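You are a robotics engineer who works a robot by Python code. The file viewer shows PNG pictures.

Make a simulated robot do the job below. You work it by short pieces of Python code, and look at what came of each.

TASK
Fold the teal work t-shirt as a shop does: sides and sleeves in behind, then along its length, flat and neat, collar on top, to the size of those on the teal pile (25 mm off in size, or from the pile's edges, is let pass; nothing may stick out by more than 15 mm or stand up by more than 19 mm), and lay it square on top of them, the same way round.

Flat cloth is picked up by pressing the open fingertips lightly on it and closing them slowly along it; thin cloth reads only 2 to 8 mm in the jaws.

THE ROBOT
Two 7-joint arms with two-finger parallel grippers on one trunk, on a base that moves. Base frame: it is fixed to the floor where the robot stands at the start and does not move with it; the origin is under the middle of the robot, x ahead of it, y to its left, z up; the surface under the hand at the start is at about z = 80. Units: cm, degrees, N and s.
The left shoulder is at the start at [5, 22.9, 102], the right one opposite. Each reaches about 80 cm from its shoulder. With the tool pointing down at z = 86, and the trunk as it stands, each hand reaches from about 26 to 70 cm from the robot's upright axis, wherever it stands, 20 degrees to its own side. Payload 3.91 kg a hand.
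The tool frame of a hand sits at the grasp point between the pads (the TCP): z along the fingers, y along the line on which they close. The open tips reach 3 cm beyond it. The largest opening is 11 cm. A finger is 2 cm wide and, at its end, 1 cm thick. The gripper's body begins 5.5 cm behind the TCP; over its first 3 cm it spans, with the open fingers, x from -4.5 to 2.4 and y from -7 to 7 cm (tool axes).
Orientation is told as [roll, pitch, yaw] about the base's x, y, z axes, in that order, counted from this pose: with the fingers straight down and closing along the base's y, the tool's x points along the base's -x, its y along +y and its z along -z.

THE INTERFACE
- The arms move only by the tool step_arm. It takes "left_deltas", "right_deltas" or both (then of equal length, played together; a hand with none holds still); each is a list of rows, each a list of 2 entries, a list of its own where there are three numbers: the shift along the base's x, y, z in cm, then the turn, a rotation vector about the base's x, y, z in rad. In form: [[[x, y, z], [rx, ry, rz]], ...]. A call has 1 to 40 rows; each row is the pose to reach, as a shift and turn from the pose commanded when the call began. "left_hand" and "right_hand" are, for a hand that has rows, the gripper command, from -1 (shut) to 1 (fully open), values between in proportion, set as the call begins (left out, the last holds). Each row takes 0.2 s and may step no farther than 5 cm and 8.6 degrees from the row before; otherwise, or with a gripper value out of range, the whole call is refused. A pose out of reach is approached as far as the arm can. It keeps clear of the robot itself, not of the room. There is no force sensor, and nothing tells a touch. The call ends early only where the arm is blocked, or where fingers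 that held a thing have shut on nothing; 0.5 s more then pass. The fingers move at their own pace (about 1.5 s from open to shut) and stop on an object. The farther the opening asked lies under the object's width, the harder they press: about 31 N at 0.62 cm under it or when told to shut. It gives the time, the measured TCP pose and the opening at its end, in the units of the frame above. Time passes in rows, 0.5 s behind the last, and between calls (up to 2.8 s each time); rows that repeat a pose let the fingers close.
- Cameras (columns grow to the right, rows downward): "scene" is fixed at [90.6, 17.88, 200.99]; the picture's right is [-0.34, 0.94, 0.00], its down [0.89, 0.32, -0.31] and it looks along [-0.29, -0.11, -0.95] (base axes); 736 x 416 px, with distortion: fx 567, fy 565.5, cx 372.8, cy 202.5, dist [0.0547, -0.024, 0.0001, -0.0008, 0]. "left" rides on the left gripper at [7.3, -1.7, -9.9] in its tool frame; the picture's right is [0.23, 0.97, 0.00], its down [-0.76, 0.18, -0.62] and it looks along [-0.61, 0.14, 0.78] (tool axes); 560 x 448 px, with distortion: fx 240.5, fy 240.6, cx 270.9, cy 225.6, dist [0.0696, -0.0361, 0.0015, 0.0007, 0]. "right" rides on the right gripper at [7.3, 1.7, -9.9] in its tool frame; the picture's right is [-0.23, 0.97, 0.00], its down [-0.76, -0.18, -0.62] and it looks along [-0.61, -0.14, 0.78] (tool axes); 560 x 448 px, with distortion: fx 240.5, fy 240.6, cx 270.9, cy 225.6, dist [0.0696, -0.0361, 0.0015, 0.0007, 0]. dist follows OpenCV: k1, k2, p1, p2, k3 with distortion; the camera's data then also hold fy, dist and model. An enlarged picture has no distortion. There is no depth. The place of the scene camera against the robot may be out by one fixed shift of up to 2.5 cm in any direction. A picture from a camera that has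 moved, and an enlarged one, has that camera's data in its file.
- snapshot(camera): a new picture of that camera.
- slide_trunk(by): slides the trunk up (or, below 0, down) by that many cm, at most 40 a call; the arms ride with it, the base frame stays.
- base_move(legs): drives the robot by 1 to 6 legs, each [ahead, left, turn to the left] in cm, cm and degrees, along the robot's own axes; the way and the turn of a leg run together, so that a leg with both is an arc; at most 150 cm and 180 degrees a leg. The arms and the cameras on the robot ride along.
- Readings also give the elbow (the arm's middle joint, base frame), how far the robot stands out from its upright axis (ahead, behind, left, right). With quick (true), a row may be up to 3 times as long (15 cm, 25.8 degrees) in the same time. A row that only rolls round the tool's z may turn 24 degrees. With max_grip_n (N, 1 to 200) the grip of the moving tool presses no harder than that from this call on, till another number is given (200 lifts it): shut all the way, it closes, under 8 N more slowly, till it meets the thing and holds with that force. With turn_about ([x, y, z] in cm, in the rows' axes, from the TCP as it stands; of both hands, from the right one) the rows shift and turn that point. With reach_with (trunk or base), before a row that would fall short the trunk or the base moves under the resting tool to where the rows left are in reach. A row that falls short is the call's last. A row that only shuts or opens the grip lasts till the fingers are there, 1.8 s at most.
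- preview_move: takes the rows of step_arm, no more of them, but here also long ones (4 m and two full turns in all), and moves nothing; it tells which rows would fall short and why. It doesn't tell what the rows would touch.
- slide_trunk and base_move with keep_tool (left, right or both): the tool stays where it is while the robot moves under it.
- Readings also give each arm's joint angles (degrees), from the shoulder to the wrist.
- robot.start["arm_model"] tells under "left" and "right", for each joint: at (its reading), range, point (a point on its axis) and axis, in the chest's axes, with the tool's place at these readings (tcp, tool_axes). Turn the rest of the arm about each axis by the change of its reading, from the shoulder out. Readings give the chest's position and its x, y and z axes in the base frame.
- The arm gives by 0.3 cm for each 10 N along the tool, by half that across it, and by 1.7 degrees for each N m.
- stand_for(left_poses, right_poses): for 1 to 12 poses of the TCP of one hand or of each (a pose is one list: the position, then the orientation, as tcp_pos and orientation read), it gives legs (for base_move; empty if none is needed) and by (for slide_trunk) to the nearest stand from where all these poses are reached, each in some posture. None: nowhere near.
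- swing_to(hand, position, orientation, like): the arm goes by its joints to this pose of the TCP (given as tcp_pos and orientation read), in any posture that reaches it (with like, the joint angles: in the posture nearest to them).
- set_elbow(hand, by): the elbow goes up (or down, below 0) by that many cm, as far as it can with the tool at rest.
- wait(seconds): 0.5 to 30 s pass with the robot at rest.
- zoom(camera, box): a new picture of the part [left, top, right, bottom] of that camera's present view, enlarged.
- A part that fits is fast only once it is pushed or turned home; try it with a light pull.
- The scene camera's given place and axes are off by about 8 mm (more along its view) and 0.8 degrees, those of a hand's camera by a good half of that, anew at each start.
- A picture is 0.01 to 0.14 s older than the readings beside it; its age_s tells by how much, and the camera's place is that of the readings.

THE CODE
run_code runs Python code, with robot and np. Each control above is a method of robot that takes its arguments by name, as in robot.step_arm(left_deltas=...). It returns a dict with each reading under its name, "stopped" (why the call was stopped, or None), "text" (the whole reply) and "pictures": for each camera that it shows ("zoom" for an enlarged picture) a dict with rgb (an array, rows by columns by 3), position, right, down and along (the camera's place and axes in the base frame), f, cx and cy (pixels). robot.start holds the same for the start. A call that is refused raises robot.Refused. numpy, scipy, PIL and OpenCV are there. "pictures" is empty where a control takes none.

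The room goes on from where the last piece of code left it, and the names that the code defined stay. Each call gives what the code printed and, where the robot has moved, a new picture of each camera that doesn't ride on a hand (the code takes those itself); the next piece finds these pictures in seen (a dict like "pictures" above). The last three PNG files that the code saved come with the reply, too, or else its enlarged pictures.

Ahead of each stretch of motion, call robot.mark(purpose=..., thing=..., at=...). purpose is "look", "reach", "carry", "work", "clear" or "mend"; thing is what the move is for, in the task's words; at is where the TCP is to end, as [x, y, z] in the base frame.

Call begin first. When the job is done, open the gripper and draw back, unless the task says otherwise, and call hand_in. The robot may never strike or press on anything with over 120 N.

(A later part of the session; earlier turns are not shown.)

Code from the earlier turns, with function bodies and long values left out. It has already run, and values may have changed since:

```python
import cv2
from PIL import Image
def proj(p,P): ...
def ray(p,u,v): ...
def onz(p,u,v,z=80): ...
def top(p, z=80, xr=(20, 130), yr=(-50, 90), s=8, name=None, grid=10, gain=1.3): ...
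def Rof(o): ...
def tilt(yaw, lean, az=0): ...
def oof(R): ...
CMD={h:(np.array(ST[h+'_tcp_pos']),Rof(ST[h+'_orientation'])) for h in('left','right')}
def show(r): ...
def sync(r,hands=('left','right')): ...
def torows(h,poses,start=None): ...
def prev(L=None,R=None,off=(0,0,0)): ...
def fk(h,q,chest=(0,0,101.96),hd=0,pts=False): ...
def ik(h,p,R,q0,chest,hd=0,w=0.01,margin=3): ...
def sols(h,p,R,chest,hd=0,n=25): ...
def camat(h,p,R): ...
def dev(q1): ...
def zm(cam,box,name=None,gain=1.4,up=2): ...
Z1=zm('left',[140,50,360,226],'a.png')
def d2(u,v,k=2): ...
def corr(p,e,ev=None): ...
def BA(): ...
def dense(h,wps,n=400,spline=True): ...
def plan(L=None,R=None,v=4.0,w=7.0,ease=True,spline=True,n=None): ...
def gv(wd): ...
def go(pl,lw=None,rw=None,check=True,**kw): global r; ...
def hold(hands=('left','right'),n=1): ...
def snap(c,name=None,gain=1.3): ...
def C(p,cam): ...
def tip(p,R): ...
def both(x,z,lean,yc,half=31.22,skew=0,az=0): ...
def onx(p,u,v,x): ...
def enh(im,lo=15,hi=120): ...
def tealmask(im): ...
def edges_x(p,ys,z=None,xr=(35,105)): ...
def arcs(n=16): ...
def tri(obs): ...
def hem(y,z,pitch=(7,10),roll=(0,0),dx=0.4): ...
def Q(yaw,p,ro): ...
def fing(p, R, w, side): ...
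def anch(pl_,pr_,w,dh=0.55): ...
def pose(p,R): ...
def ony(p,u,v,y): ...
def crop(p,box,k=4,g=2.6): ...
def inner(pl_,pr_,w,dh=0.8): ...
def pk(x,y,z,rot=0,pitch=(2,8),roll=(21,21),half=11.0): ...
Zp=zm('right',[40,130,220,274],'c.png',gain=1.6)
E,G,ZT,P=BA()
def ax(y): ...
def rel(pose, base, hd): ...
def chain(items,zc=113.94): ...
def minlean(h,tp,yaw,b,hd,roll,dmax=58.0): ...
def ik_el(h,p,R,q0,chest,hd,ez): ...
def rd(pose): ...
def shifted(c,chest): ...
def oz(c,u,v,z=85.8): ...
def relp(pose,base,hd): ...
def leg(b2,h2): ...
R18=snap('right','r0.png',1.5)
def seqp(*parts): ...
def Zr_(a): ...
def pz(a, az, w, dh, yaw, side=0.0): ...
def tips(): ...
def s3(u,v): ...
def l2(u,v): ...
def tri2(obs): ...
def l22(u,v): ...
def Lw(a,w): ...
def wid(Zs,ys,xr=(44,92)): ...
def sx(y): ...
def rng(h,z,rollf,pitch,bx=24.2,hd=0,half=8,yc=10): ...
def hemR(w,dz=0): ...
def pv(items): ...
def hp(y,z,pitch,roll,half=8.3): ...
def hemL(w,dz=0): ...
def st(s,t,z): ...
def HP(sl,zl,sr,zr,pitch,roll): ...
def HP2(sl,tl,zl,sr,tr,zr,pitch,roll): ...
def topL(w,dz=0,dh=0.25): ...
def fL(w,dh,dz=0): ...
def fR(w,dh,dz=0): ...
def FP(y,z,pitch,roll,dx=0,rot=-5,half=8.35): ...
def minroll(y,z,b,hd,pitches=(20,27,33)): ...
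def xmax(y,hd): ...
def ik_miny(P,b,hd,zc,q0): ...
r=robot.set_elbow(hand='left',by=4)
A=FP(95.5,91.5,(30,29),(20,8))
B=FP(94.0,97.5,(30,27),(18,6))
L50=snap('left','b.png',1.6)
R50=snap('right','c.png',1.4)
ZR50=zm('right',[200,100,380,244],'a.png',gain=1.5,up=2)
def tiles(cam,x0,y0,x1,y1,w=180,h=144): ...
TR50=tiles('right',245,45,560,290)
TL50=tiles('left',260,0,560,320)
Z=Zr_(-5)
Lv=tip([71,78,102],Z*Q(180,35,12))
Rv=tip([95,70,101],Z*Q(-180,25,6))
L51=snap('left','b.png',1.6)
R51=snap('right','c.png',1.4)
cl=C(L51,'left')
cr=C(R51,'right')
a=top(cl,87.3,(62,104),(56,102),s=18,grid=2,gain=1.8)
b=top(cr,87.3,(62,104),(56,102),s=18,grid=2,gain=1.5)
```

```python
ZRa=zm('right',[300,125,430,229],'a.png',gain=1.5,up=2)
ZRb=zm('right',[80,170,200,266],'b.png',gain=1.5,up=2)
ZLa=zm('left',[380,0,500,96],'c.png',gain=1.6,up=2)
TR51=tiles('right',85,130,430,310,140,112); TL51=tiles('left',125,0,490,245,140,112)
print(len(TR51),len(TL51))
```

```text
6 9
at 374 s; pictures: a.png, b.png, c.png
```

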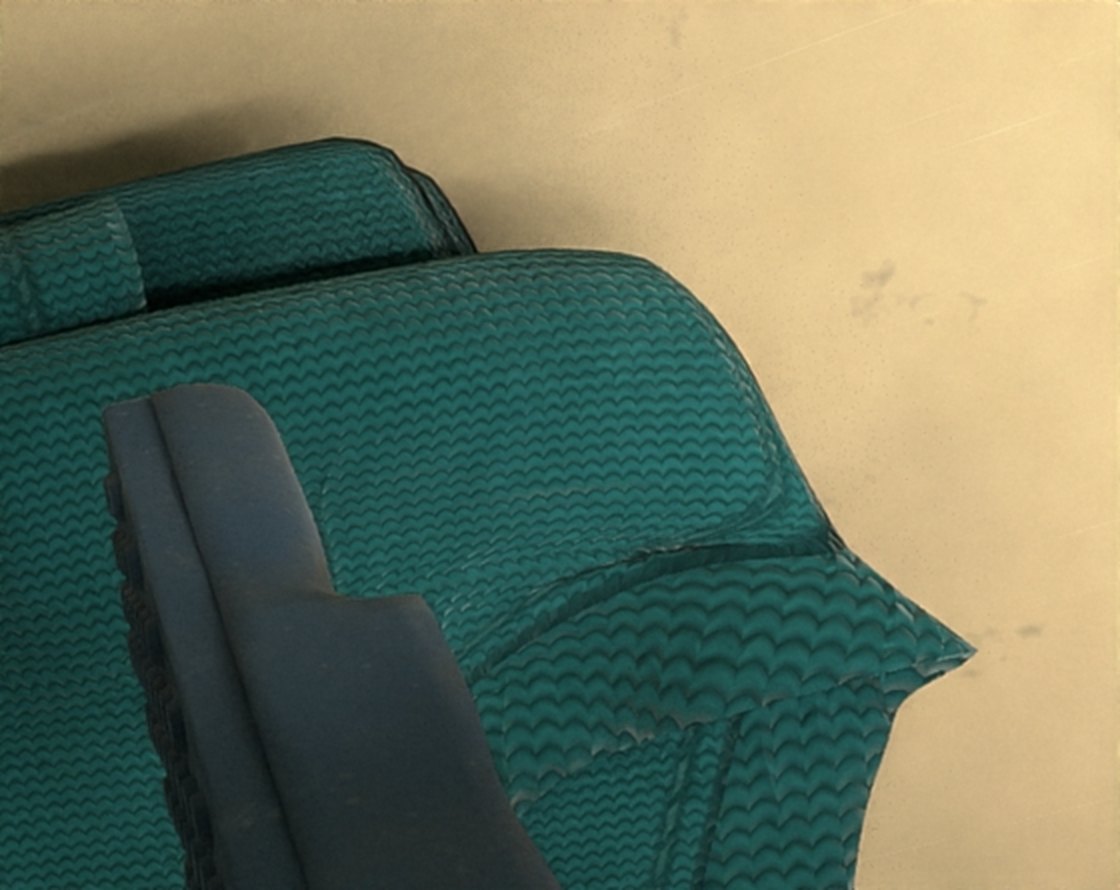

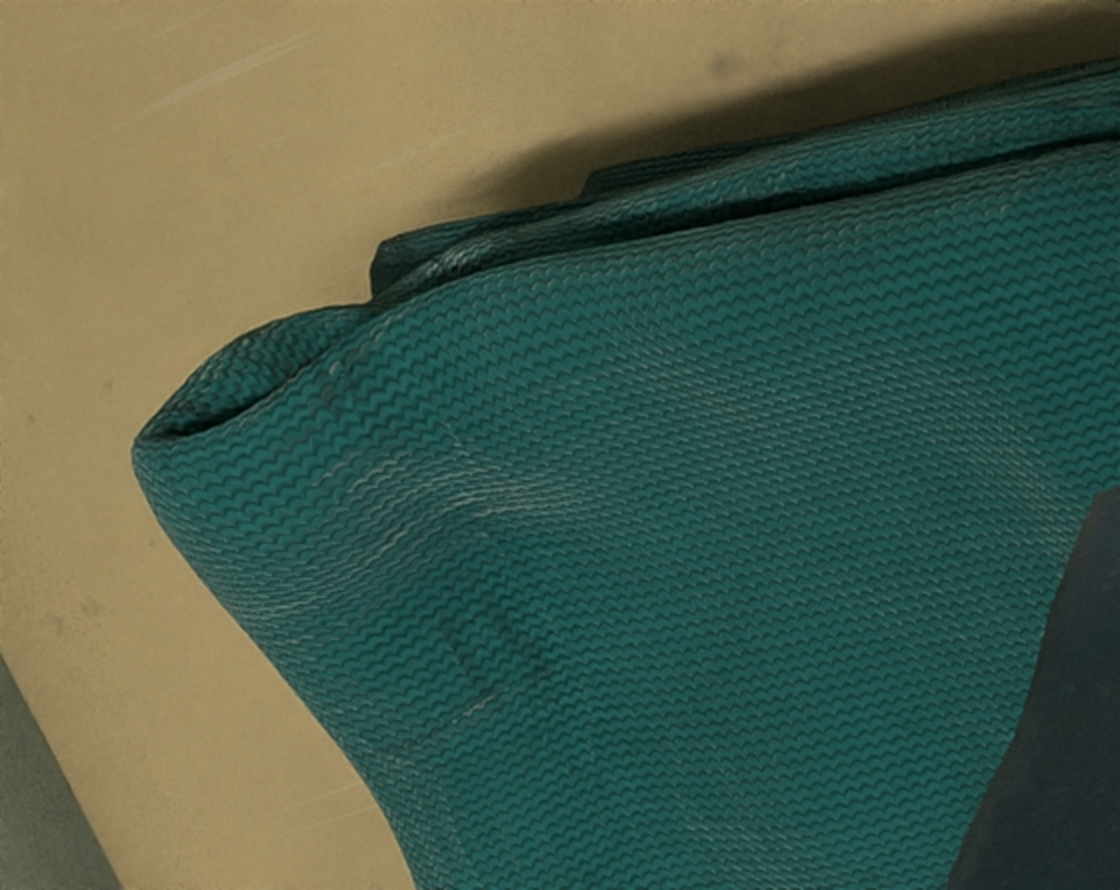

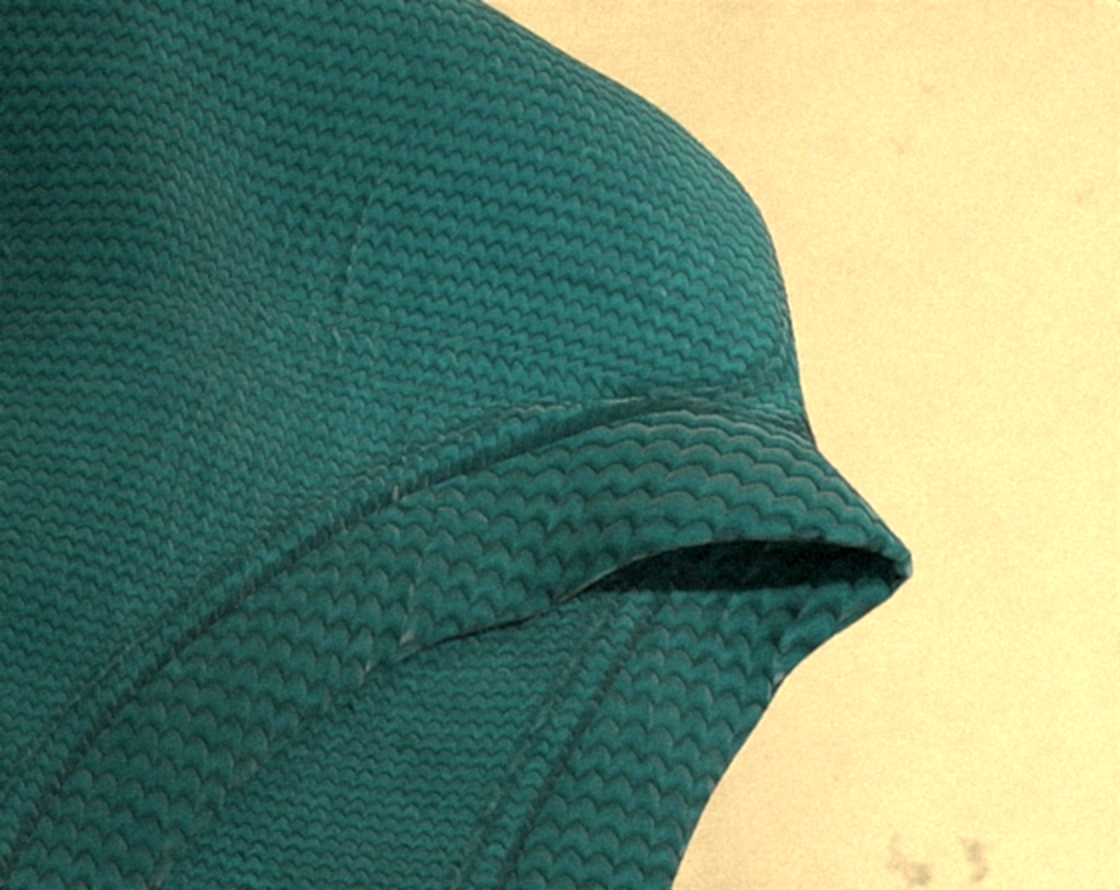

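```python
def h2(u,v): return ((u+0.5)/2-0.5,(v+0.5)/2-0.5)
cR50,cL50,cR51,cL51=C(R50,'right'),C(L50,'left'),C(R51,'right'),C(L51,'left')
zRa,zRb,zLa,zR50=C(ZRa,'right'),C(ZRb,'right'),C(ZLa,'left'),C(ZR50,'right')
print('far neck tip',tri2([(zRa,h2(976,652)),(zLa,h2(912,565))]))
print('back rib seam/ front rib',tri2([(zRa,h2(833,540)),(zLa,h2(808,425))]))
print('slit end',tri2([(zR50,h2(415,293)),(zRb,h2(160,437))]))
print('crease',tri2([(zR50,h2(598,595)),(zRb,h2(498,696))]))
print('highlight',tri2([(zR50,h2(612,418)),(zRb,h2(487,515))]))
print('line far LL',tri2([(cL50,h2(1042,32)),(cL51,h2(590,20))]))
print('line far RL',tri2([(cR50,h2(907,291)),(cL51,h2(590,20))]))
print('line near',tri2([(cL50,h2(928,463)),(cL51,h2(532,320))]))
print('T of shift',tri2([(cL50,h2(872,372)),(cL51,h2(504,262))]))
print('E of early',tri2([(cL50,h2(985,108)),(cL51,h2(558,74))]))
print('pile corner far fold',tri2([(zR50,h2(410,218)),(zRb,h2(382,243))]))
```

```text
far neck tip (array([88.71, 58.52, 87.16]), [0.51, 0.51])
back rib seam/ front rib (array([90.52, 59.82, 86.93]), [0.51, 0.51])
slit end (array([97.42, 94.4 , 91.33]), [0.05, 0.05])
crease (array([92.58, 93.45, 88.87]), [0.06, 0.06])
highlight (array([95.11, 92.54, 88.68]), [0.05, 0.05])
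line far LL (array([92.75, 79.01, 87.96]), [0.3, 0.3])
line far RL (array([93.09, 79.22, 86.94]), [0.14, 0.14])
line near (array([75.55, 80.4 , 89.  ]), [0.17, 0.17])
T of shift (array([79.11, 82.59, 87.68]), [0.2, 0.2])
E of early (array([89.86, 80.53, 87.7 ]), [0.24, 0.24])
pile corner far fold (array([99.44, 95.23, 85.63]), [0.02, 0.02])
at 374 s; pictures: none, as the robot has not moved
```

```python
print(cR51['position'],cL51['position'])
for nm,c_,uv,z in (('hem corner far',zRa,(116,197),86.0),('top edge there',zRa,(140,312),86.8),('top edge at shoulder',zRa,(470,255),86.8),('shoulder',zRa,(660,265),86.8),('pile far edge',zRa,(335,138),85.3),('pile far edge',zRa,(120,180),85.3),('pile corner',zRa,(390,152),85.5),('neck tip',zRa,(976,652),87.1),
   ('bottom edge',zRb,(1110,65),86.2),('top edge',zRb,(1110,140),87.0),('bottom edge',zRb,(760,155),86.2),('top edge',zRb,(760,215),87.0),('top edge',zRb,(500,268),87.2)):
    print(nm,onz(c_,*h2(*uv),z).round(2))
ZLb=zm('left',[125,130,265,242],'a.png',gain=1.7,up=2)
ZLc=zm('left',[230,140,370,252],'b.png',gain=1.7,up=2)
ZRc=zm('right',[200,130,340,242],'c.png',gain=1.6,up=2)
```

```text
[ 96.02646198  66.98509197 115.53209934] [ 69.18243396  77.08437785 116.79960122]
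hem corner far [97.52 67.8  86.  ]
top edge there [95.98 67.85 86.8 ]
top edge at shoulder [95.44 63.73 86.8 ]
shoulder [94.64 61.59 86.8 ]
pile far edge [97.39 64.88 85.3 ]
pile far edge [97.75 67.71 85.3 ]
pile corner [97.   64.26 85.5 ]
neck tip [88.92 59.   87.1 ]
bottom edge [98.41 82.14 86.2 ]
top edge [97.41 82.11 87.  ]
bottom edge [98.78 87.9  86.2 ]
top edge [97.93 87.69 87.  ]
top edge [98.37 91.98 87.2 ]
at 374 s; pictures: a.png, b.png, c.png
```

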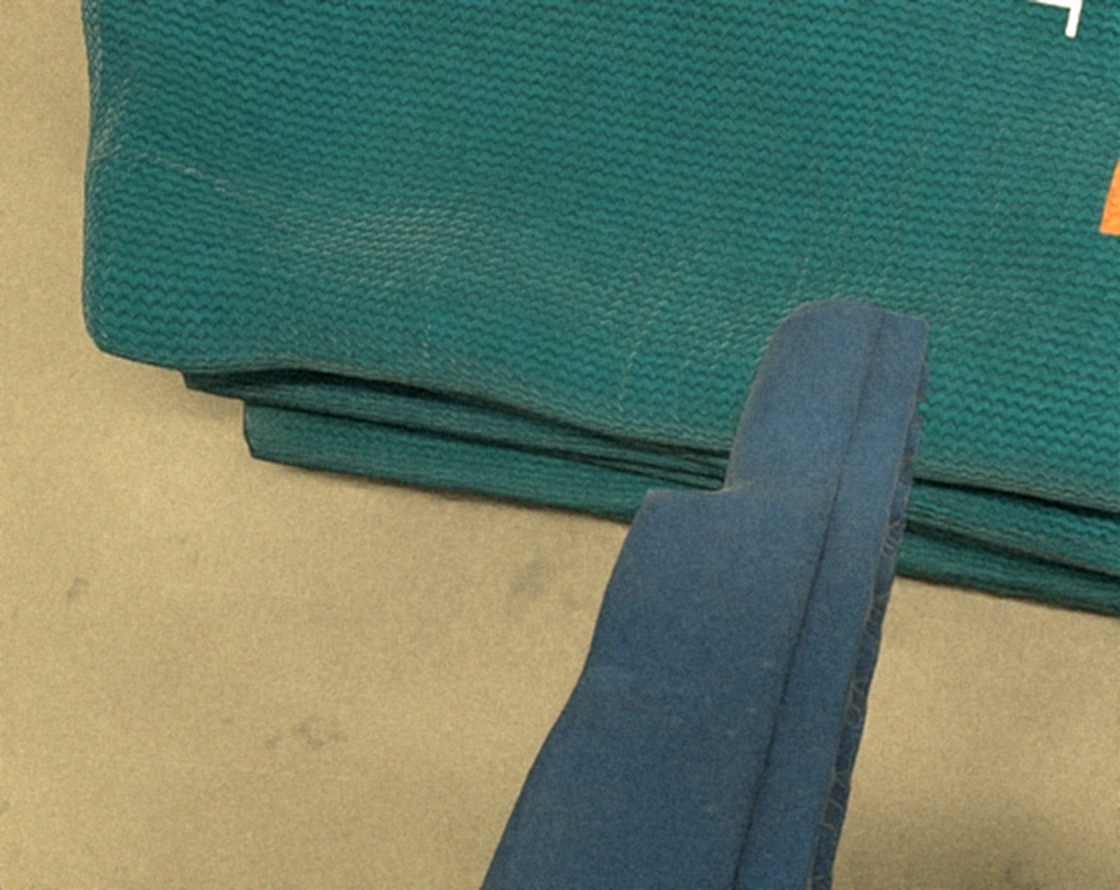

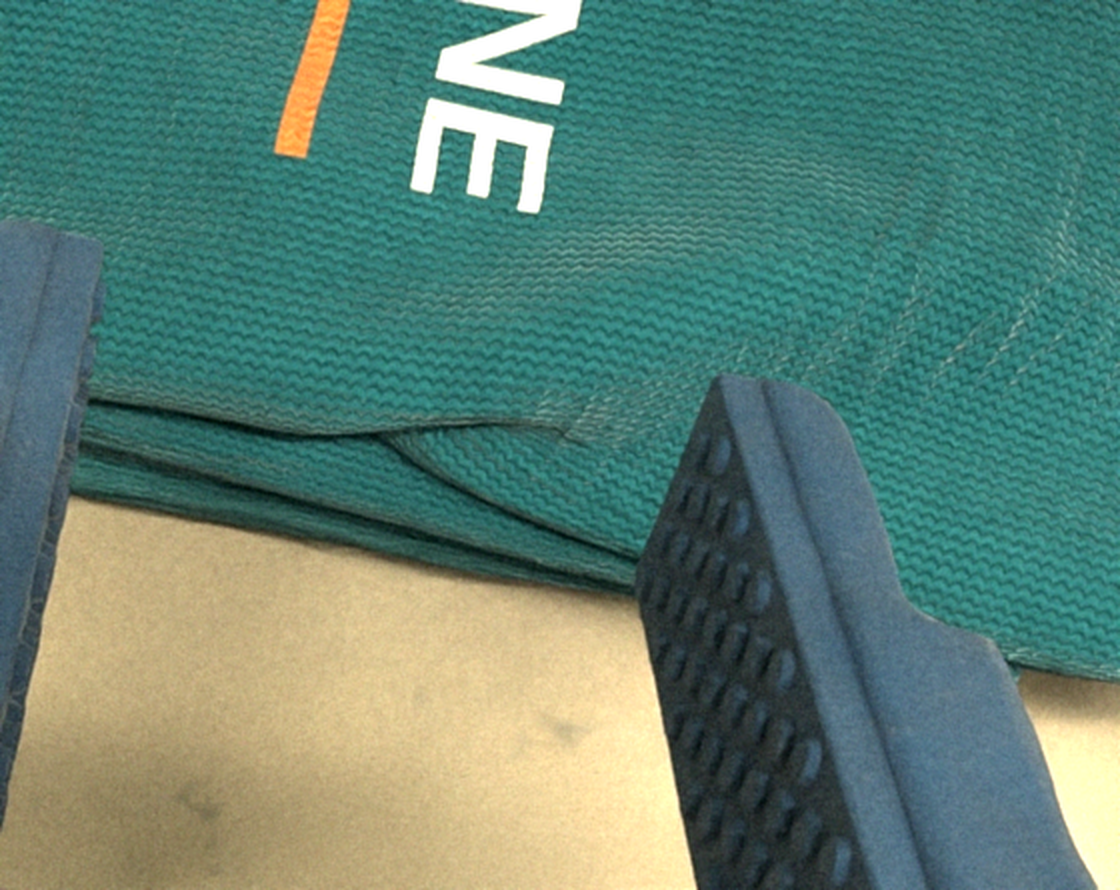

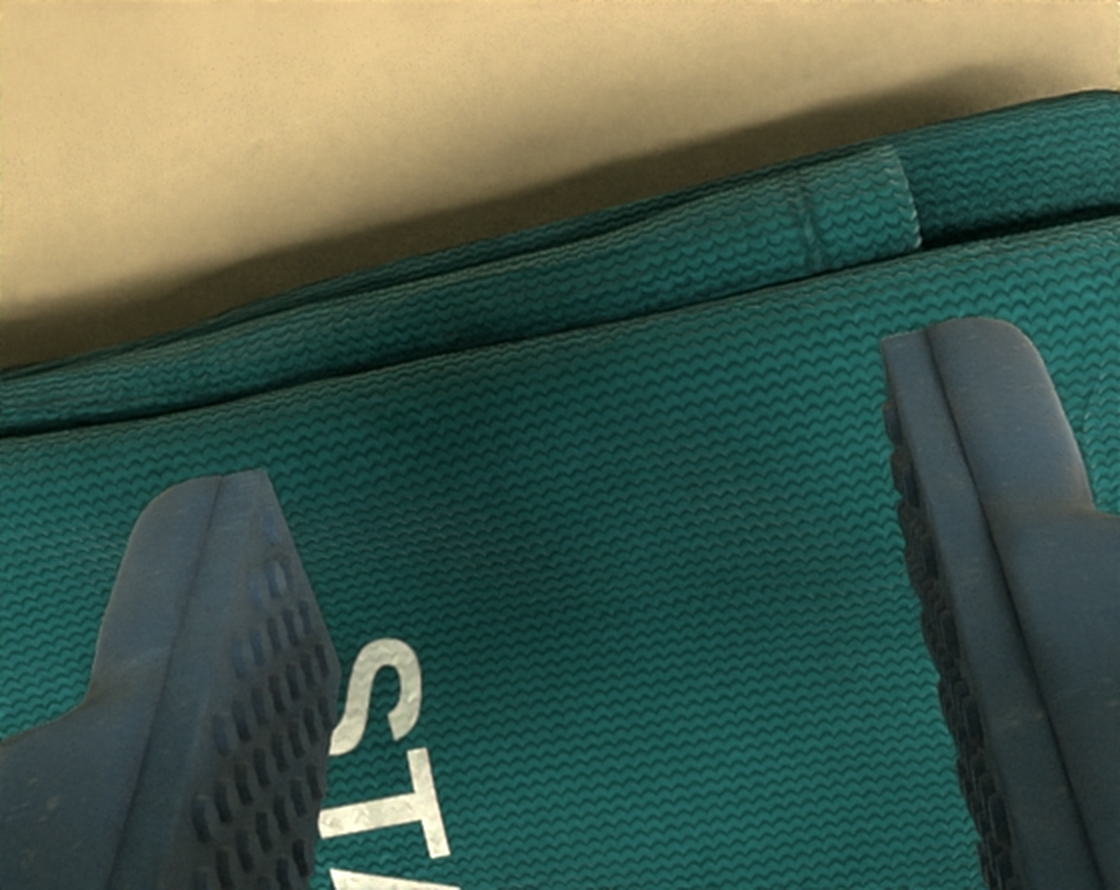

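```python
pc=np.array([[69.4,65.6,85.8],[96.7,63.8,85.8],[72.6,96.4,85.8],[99,94.6,85.8],[75.4,61.2,85.8],[89.9,60.3,85.8]])
cand=[]
for k,p in list(globals().items()):
    if isinstance(p,dict) and 'rgb' in p and k[0] in 'LRZ':
        uv=proj(p,pc); H,W=p['rgb'].shape[:2]
        ins=((uv[:,0]>0)&(uv[:,0]<W)&(uv[:,1]>0)&(uv[:,1]<H))
        if ins.sum()>=4 and W==560: cand.append(k); print(k,np.round(p['position'],1),np.round(p['along'],2),ins.astype(int))
ims=[]
for k in cand:
    im=np.clip(globals()[k]['rgb']*1.3,0,255).astype(np.uint8).copy(); im=cv2.resize(im,(336,269)); cv2.putText(im,k,(5,20),0,0.7,(255,0,0),2); ims.append(im)
while len(ims)%5: ims.append(np.zeros_like(ims[0]))
Image.fromarray(np.vstack([np.hstack(ims[i:i+5]) for i in range(0,len(ims),5)])).save('a.png')
print(E)
```

```text
L0 [ 27.   29.2 118.9] [ 0.6   0.14 -0.79] [1 1 1 1 1 1]
L1 [ 47.2  46.8 118.6] [ 0.55  0.72 -0.43] [1 1 1 1 1 1]
Z1 [ 47.2  46.8 118.6] [ 0.55  0.72 -0.43] [1 1 1 1 1 1]
L4 [ 29.1  37.6 143.4] [ 0.49  0.6  -0.63] [1 1 1 1 1 1]
L5 [ 89.   37.1 102. ] [ 0.05  0.61 -0.79] [1 1 1 1 1 1]
L7 [ 82.7  25.2 103. ] [ 0.04  0.6  -0.8 ] [1 1 1 1 1 1]
R9 [ 91.5  16.3 130.3] [-0.33  0.4  -0.85] [1 1 1 1 1 1]
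R10 [ 92.6  45.4 102.8] [-0.51  0.23 -0.83] [1 1 0 0 1 1]
Zp [ 91.5  16.3 130.2] [-0.34  0.4  -0.85] [1 1 1 1 1 1]
R12 [ 91.5  16.3 130.3] [-0.33  0.4  -0.85] [1 1 1 1 1 1]
R13 [ 96.3  39.8 129. ] [-0.43  0.44 -0.79] [1 1 1 1 1 1]
R14 [ 95.   48.8 129. ] [-0.43  0.44 -0.79] [1 1 1 1 1 1]
R15 [ 95.3  65.  114.2] [-0.14  0.55 -0.82] [1 1 1 1 1 1]
R16 [ 95.3  64.7 114.1] [-0.14  0.56 -0.82] [1 1 1 1 1 1]
R18 [ 87.   66.7 132.9] [-0.3   0.53 -0.8 ] [1 1 1 1 1 1]
R20 [ 87.   37.9 127. ] [-0.32  0.57 -0.76] [1 1 1 1 1 1]
L30 [70.  21.1 97.9] [-0.02  0.62 -0.78] [1 1 0 0 1 1]
L31 [66.6 21.6 97.4] [-0.    0.62 -0.78] [1 1 0 0 1 1]
L34 [74.9 30.1 97.8] [-0.16  0.6  -0.78] [1 0 1 1 1 1]
L35 [75.1 29.5 96.8] [-0.22  0.58 -0.78] [1 0 0 1 1 1]
L51 [ 69.3  76.7 116.8] [-0.04  0.07 -1.  ] [1 0 1 0 1 1]
R51 [ 95.9  66.7 115.5] [-0.19  0.26 -0.95] [1 1 1 1 1 1]
{'scene': array([ 0.90178231, -0.70728526, -0.95737548, -0.55888497,  0.07045649, -0.72070682]), 'left': array([-0.4055256 ,  0.11533684,  0.05508563, -0.31775432,  0.02208755, -0.21833672]), 'right': array([-0.26781345, -0.01868291, -0.00393361, -0.2433657 , -0.07871932,  0.0023177 ])}
at 374 s; pictures: a.png
```

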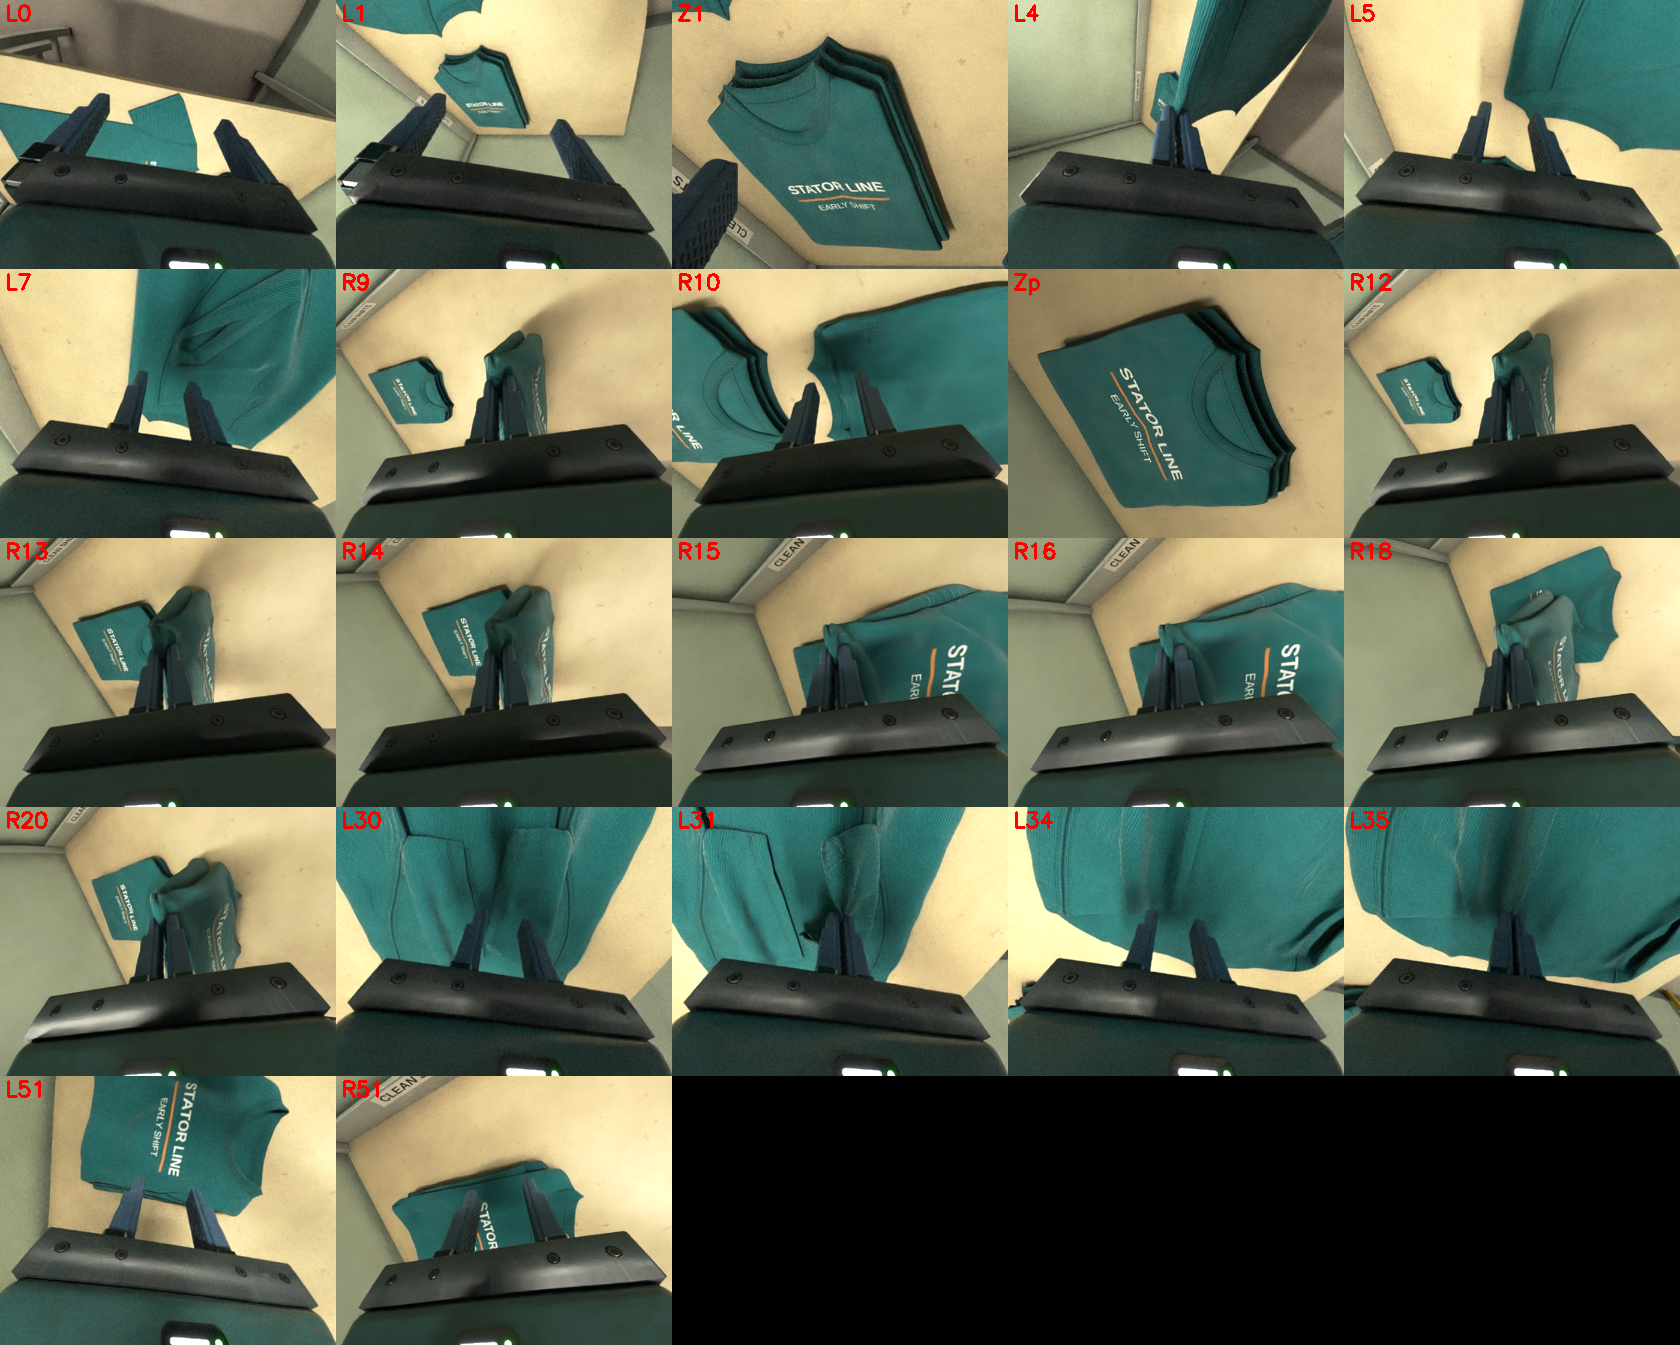

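```python
kw=dict(xr=(64,104),yr=(56,102),s=17,grid=2)
a=top(C(Zp,'right'),85.8,gain=1.7,**kw); b=top(C(Z1,'left'),85.8,gain=1.5,**kw); c_=top(C(R18,'right'),85.8,gain=1.5,**kw); d=top(cL51,87.3,gain=1.5,**kw)
Image.fromarray(np.vstack([np.hstack([a,b]),np.hstack([c_,d])])).save('a.png')
```

```text
at 374 s; pictures: a.png
```

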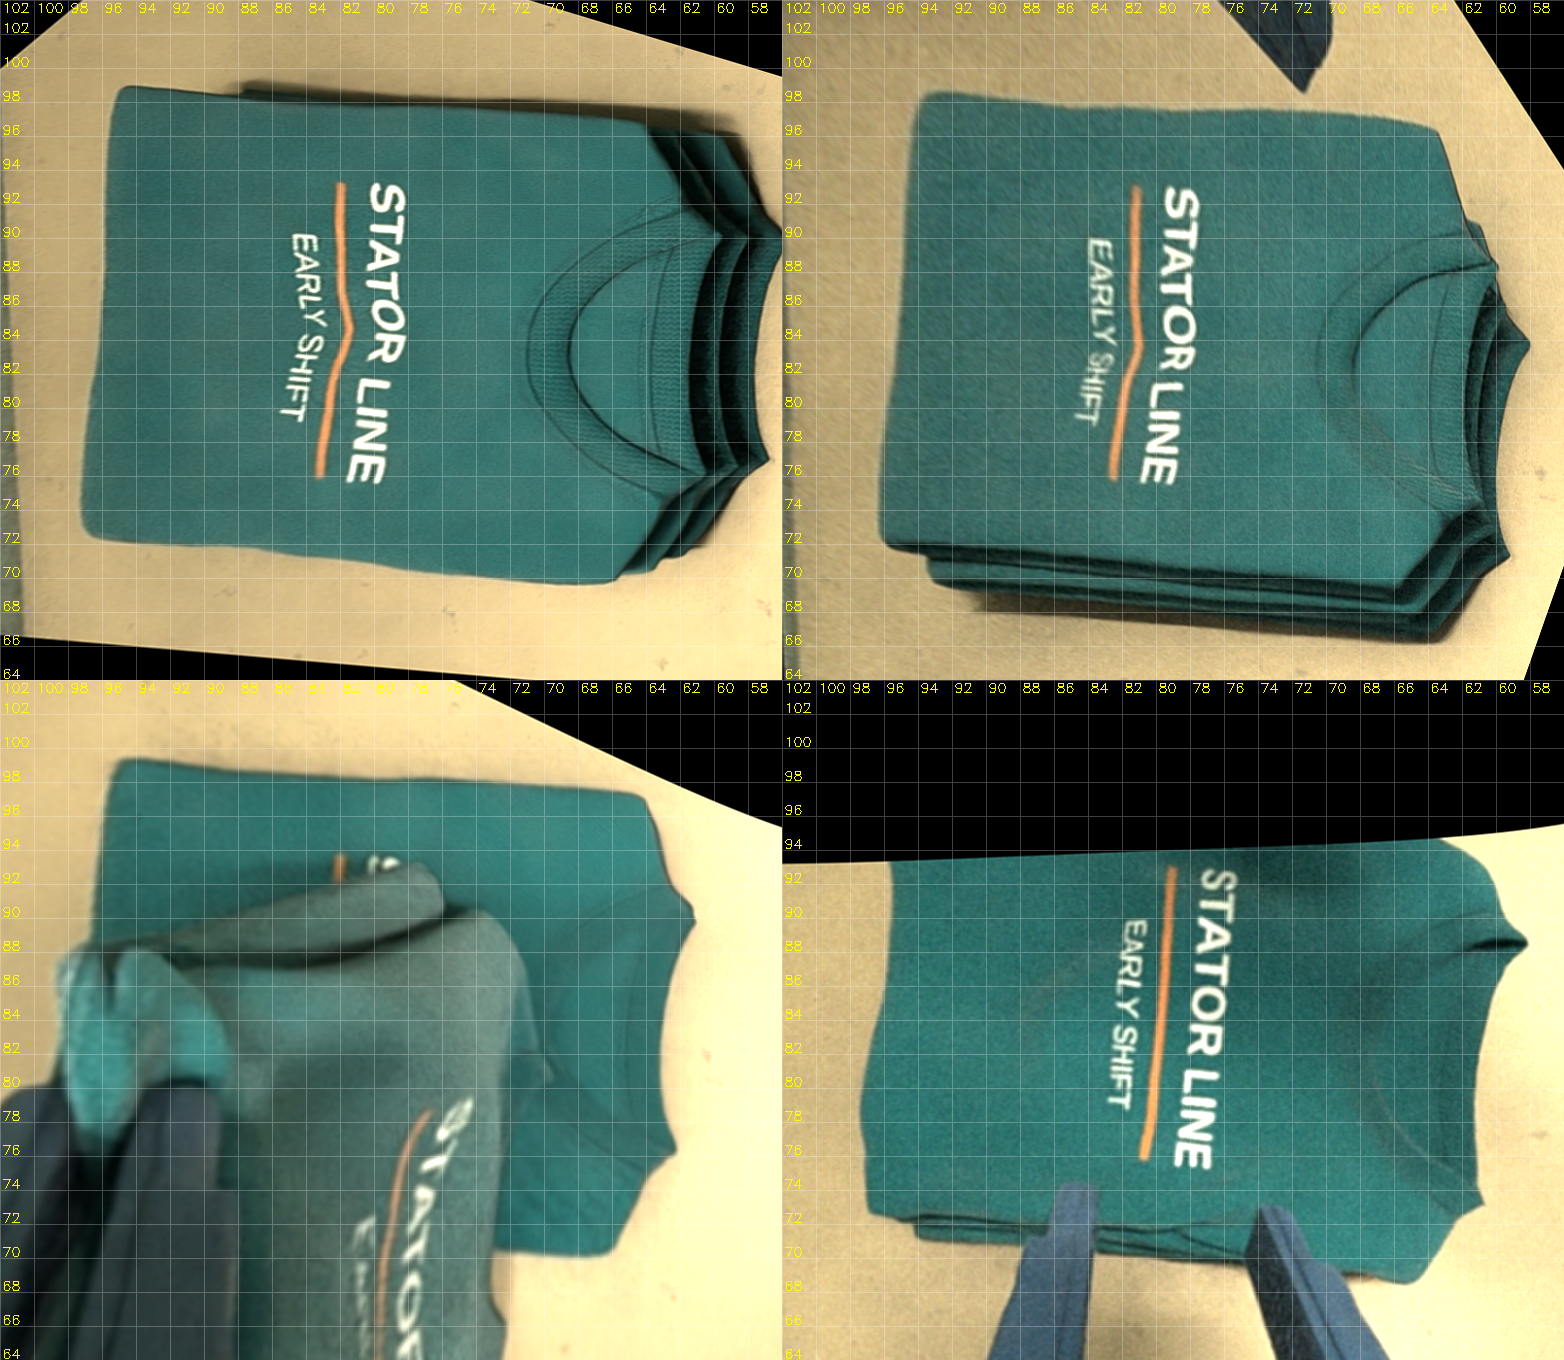

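```python
RL=Z*Q(180,30,20); RR=Z*Q(-180,33,10)
TL=np.array([76.1,93.0,87.75]); TR=np.array([96.3,91.9,88.05]); ua=np.array([np.sin(np.radians(5)),np.cos(np.radians(5)),0])
Lw=[tip(TL+[-1.5,-4.5,6],Z*Q(180,32,18)),tip(TL+[-0.1,-0.3,2],RL),tip(TL,RL)]
Rw=[tip(TR+[-0.3,-6,6],Z*Q(-180,31,9)),tip(TR+[0,-0.3,2],RR),tip(TR,RR)]
pl=plan(L=Lw,R=Rw,v=2.8)
print(len(pl['left']),robot.preview_move(left_deltas=torows('left',pl['left']),right_deltas=torows('right',pl['right']))['text'])
print(prev(L=Lw+[tip(TL+2.5*ua-[0,0,.7],RL)],R=Rw+[tip(TR+3.5*ua-[0,0,.7],RR)]))
b=(22.2,71.93)
chain([((Lw[i],Rw[i]),b,30.3) for i in range(3)]+[((tip(TL+2.5*ua-[0,0,.7],RL),tip(TR+3.5*ua-[0,0,.7],RR)),b,30.3)],114.0)
```

```text
12 every row is in reach
every row is in reach
b [22.2 71.9]  30.3 | l [73. 88. 96.] e 0.0 0.0 q [ 116  -12 -124   82  -98   52   61] elb [ 43. 101. 126.] | r [94. 86. 97.] e 0.0 0.0 q [  88   27  -89   60 -118   71   75] elb [ 69.  58. 113.] 
b [22.2 71.9]  30.3 | l [74. 92. 92.] e 0.0 0.0 q [ 110  -11 -129   76  -99   49   56] elb [ 44. 102. 123.] | r [95. 91. 93.] e 0.0 0.0 q [  85   15  -91   45 -121   64   76] elb [ 67.  65. 111.] 
b [22.2 71.9]  30.3 | l [75. 92. 90.] e 0.0 0.0 q [ 108  -12 -131   75 -101   48   58] elb [ 44. 102. 122.] | r [95. 92. 91.] e 0.0 0.0 q [  83   14  -91   42 -121   62   76] elb [ 67.  65. 110.] 
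b [22.2 71.9]  30.3 | l [75. 95. 89.] e 0.0 0.0 q [ 107   -9 -132   75 -102   46   56] elb [ 44. 104. 121.] | r [95. 95. 90.] e 0.1 0.1 q [  82    0  -89   20 -119   57   67] elb [ 64.  72. 110.] 
at 374 s; pictures: scene
```

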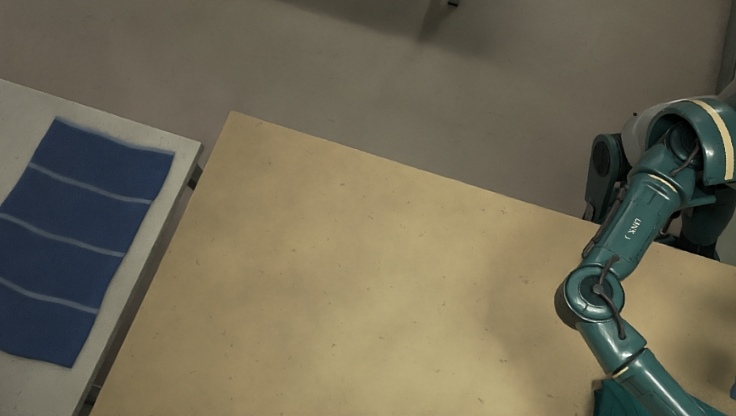

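```python
RL=Z*Q(180,30,23); RR=Z*Q(-180,35,13)
TL=np.array([76.1,93.1,87.75]); TR=np.array([96.3,91.9,88.05])
Lw=[tip(TL+[-1.5,-4.5,6],Z*Q(180,32,21)),tip(TL+[-0.1,-0.3,2],RL),tip(TL,RL)]
Rw=[tip(TR+[-0.3,-6,6],Z*Q(-180,32,11)),tip(TR+[0,-0.3,2],RR),tip(TR,RR)]
robot.mark(purpose='work',thing='teal work t-shirt',at=[float(x) for x in Rw[-1][0]])
go(plan(L=Lw,R=Rw,v=2.6),0,0)
L52=snap('left','b.png',1.6); R52=snap('right','c.png',1.4)
Zs52=zm('scene',[560,345,680,416],None)
a=top(C(Zs52,'scene'),87,(64,84),(54,78),s=40,name='a.png',grid=2,gain=1.6)
for h in('left','right'): print(h,(np.array(r[h+'_tcp_pos'])-CMD[h][0]).round(2))
```

```text
t 377.0 stopped None base [22.08, 71.92, 30.3] chest [22.19, 71.95, 114.02] out [75.0, 30.0, 30.0, 36.0]
  left [74.46, 92.25, 90.17] [-25.9, 27.6, 162.1] w 0.0 elb [44.0, 104.11, 119.11] q [101.6, -8.3, -122.4, 75.4, -111.0, 57.3, 55.8] cmd [74.52 92.22 90.14]
  right [94.52, 91.56, 90.48] [-15.4, 34.0, 166.2] w 0.0 elb [67.39, 63.97, 109.9] q [82.3, 16.2, -91.8, 47.0, -124.3, 60.0, 81.2] cmd [94.54 91.5  90.44]
left [-0.06  0.03  0.03]
right [-0.02  0.06  0.04]
at 377 s; pictures: scene, b.png, c.png, a.png
```

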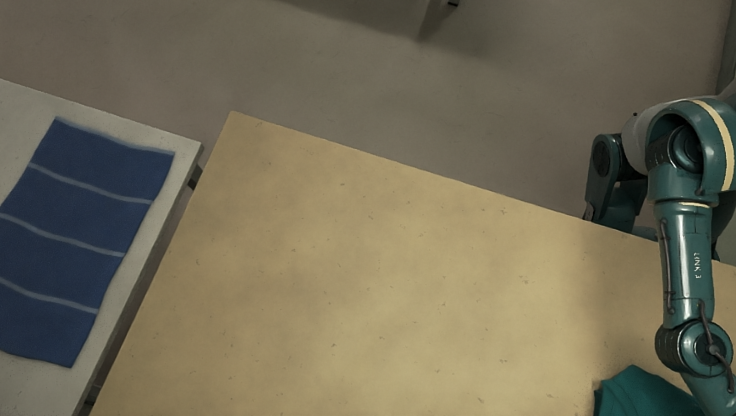

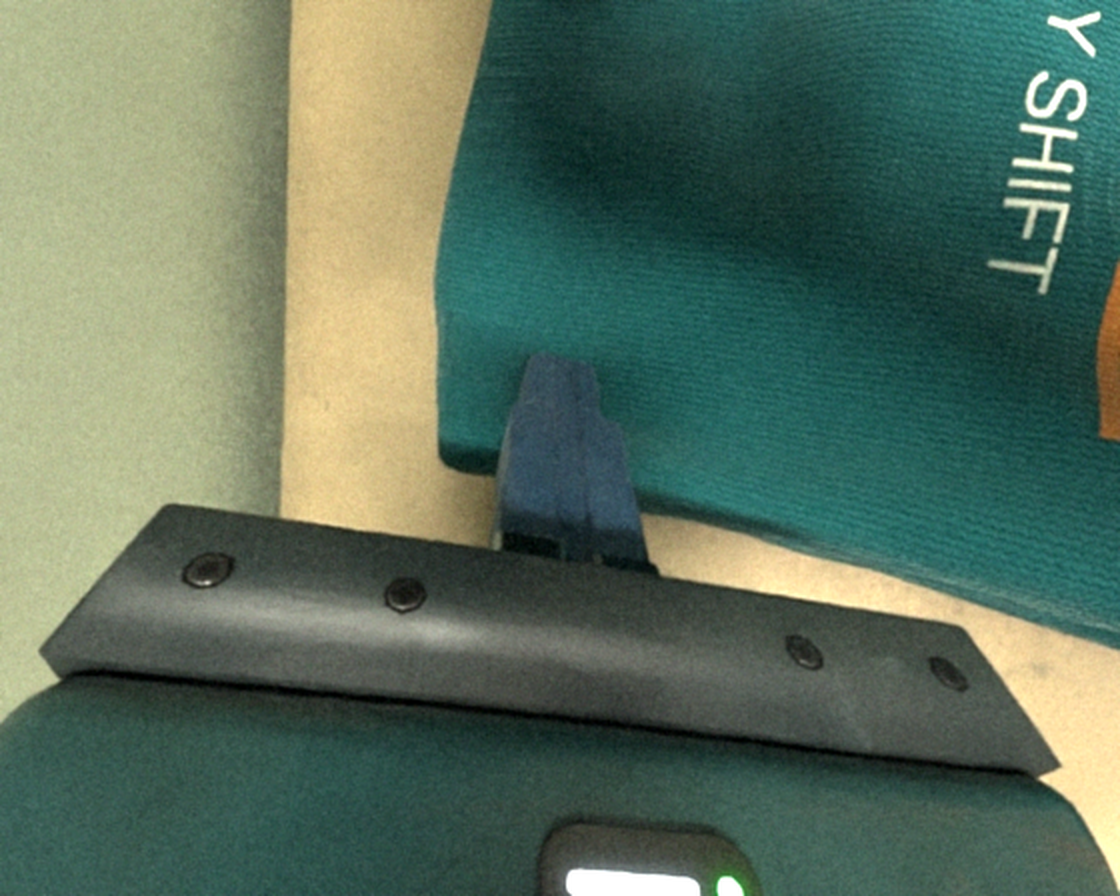

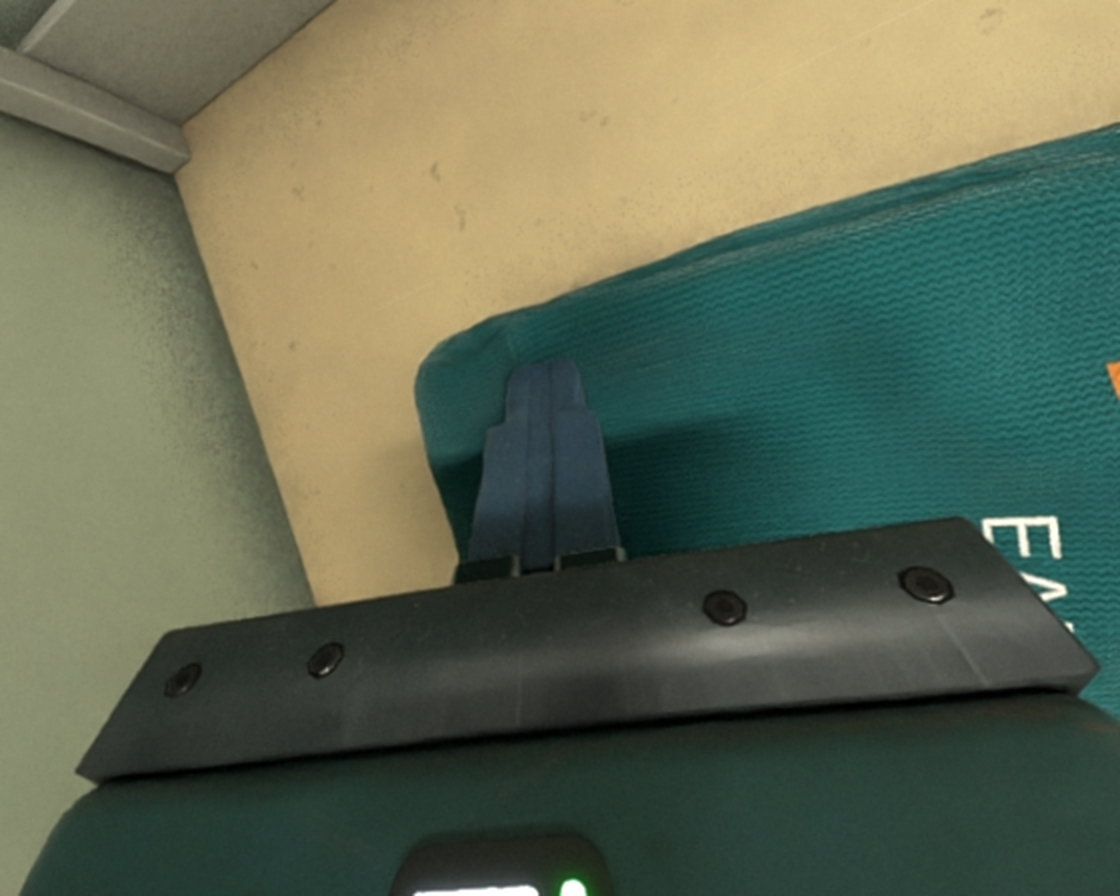

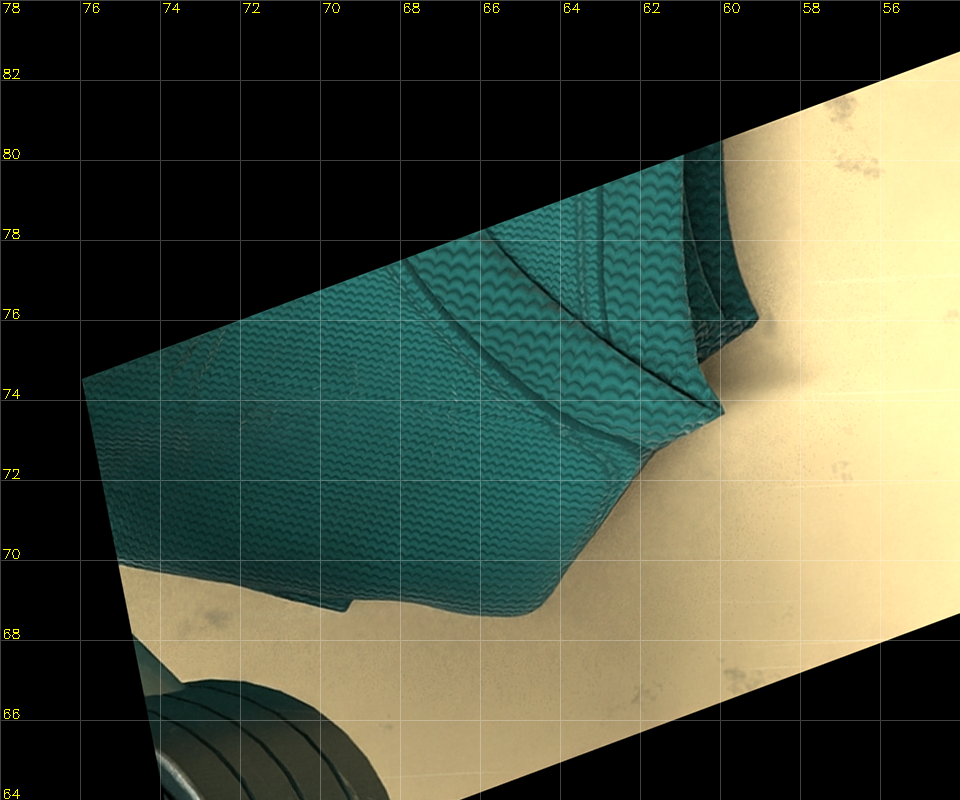

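```python
r=robot.set_elbow(hand='left',by=6); show(r)
TL[2]-=0.5; TR[2]-=0.5
go({'left':[tip(TL,RL)],'right':[tip(TR,RR)]})
for h in('left','right'): print(h,(np.array(r[h+'_tcp_pos'])-CMD[h][0]).round(2))
ZL53=zm('left',[200,110,380,254],'b.png',gain=1.8); ZR53=zm('right',[190,110,370,254],'c.png',gain=1.6)
```

```text
t 378.3 stopped None base [22.08, 71.92, 30.3] chest [22.2, 71.97, 114.08] out [75.0, 30.0, 30.0, 36.0]
  left [74.44, 92.36, 90.12] [-25.8, 27.7, 162.3] w 0.0 elb [43.98, 97.01, 124.89] q [115.5, -21.0, -144.0, 75.5, -89.8, 38.3, 60.8] cmd [74.52 92.22 90.14]
  right [94.52, 91.57, 90.46] [-15.4, 33.9, 166.2] w 0.0 elb [67.39, 63.97, 109.9] q [82.3, 16.2, -91.9, 47.0, -124.3, 59.9, 81.2] cmd [94.54 91.5  90.44]
t 379.2 stopped None base [22.08, 71.92, 30.3] chest [22.18, 71.93, 114.06] out [75.0, 30.0, 30.0, 36.0]
  left [74.45, 92.26, 89.69] [-26.3, 27.4, 162.0] w 0.0 elb [44.21, 97.2, 124.31] q [114.3, -20.8, -143.4, 74.9, -91.3, 39.5, 61.0] cmd [74.52 92.22 89.64]
  right [94.54, 91.54, 90.18] [-15.5, 34.1, 166.1] w 0.0 elb [67.41, 63.99, 109.81] q [82.0, 16.1, -91.9, 46.8, -124.5, 59.5, 81.3] cmd [94.54 91.5  89.94]
left [-0.07  0.04  0.05]
right [0.   0.04 0.24]
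at 379 s; pictures: scene, b.png, c.png
```

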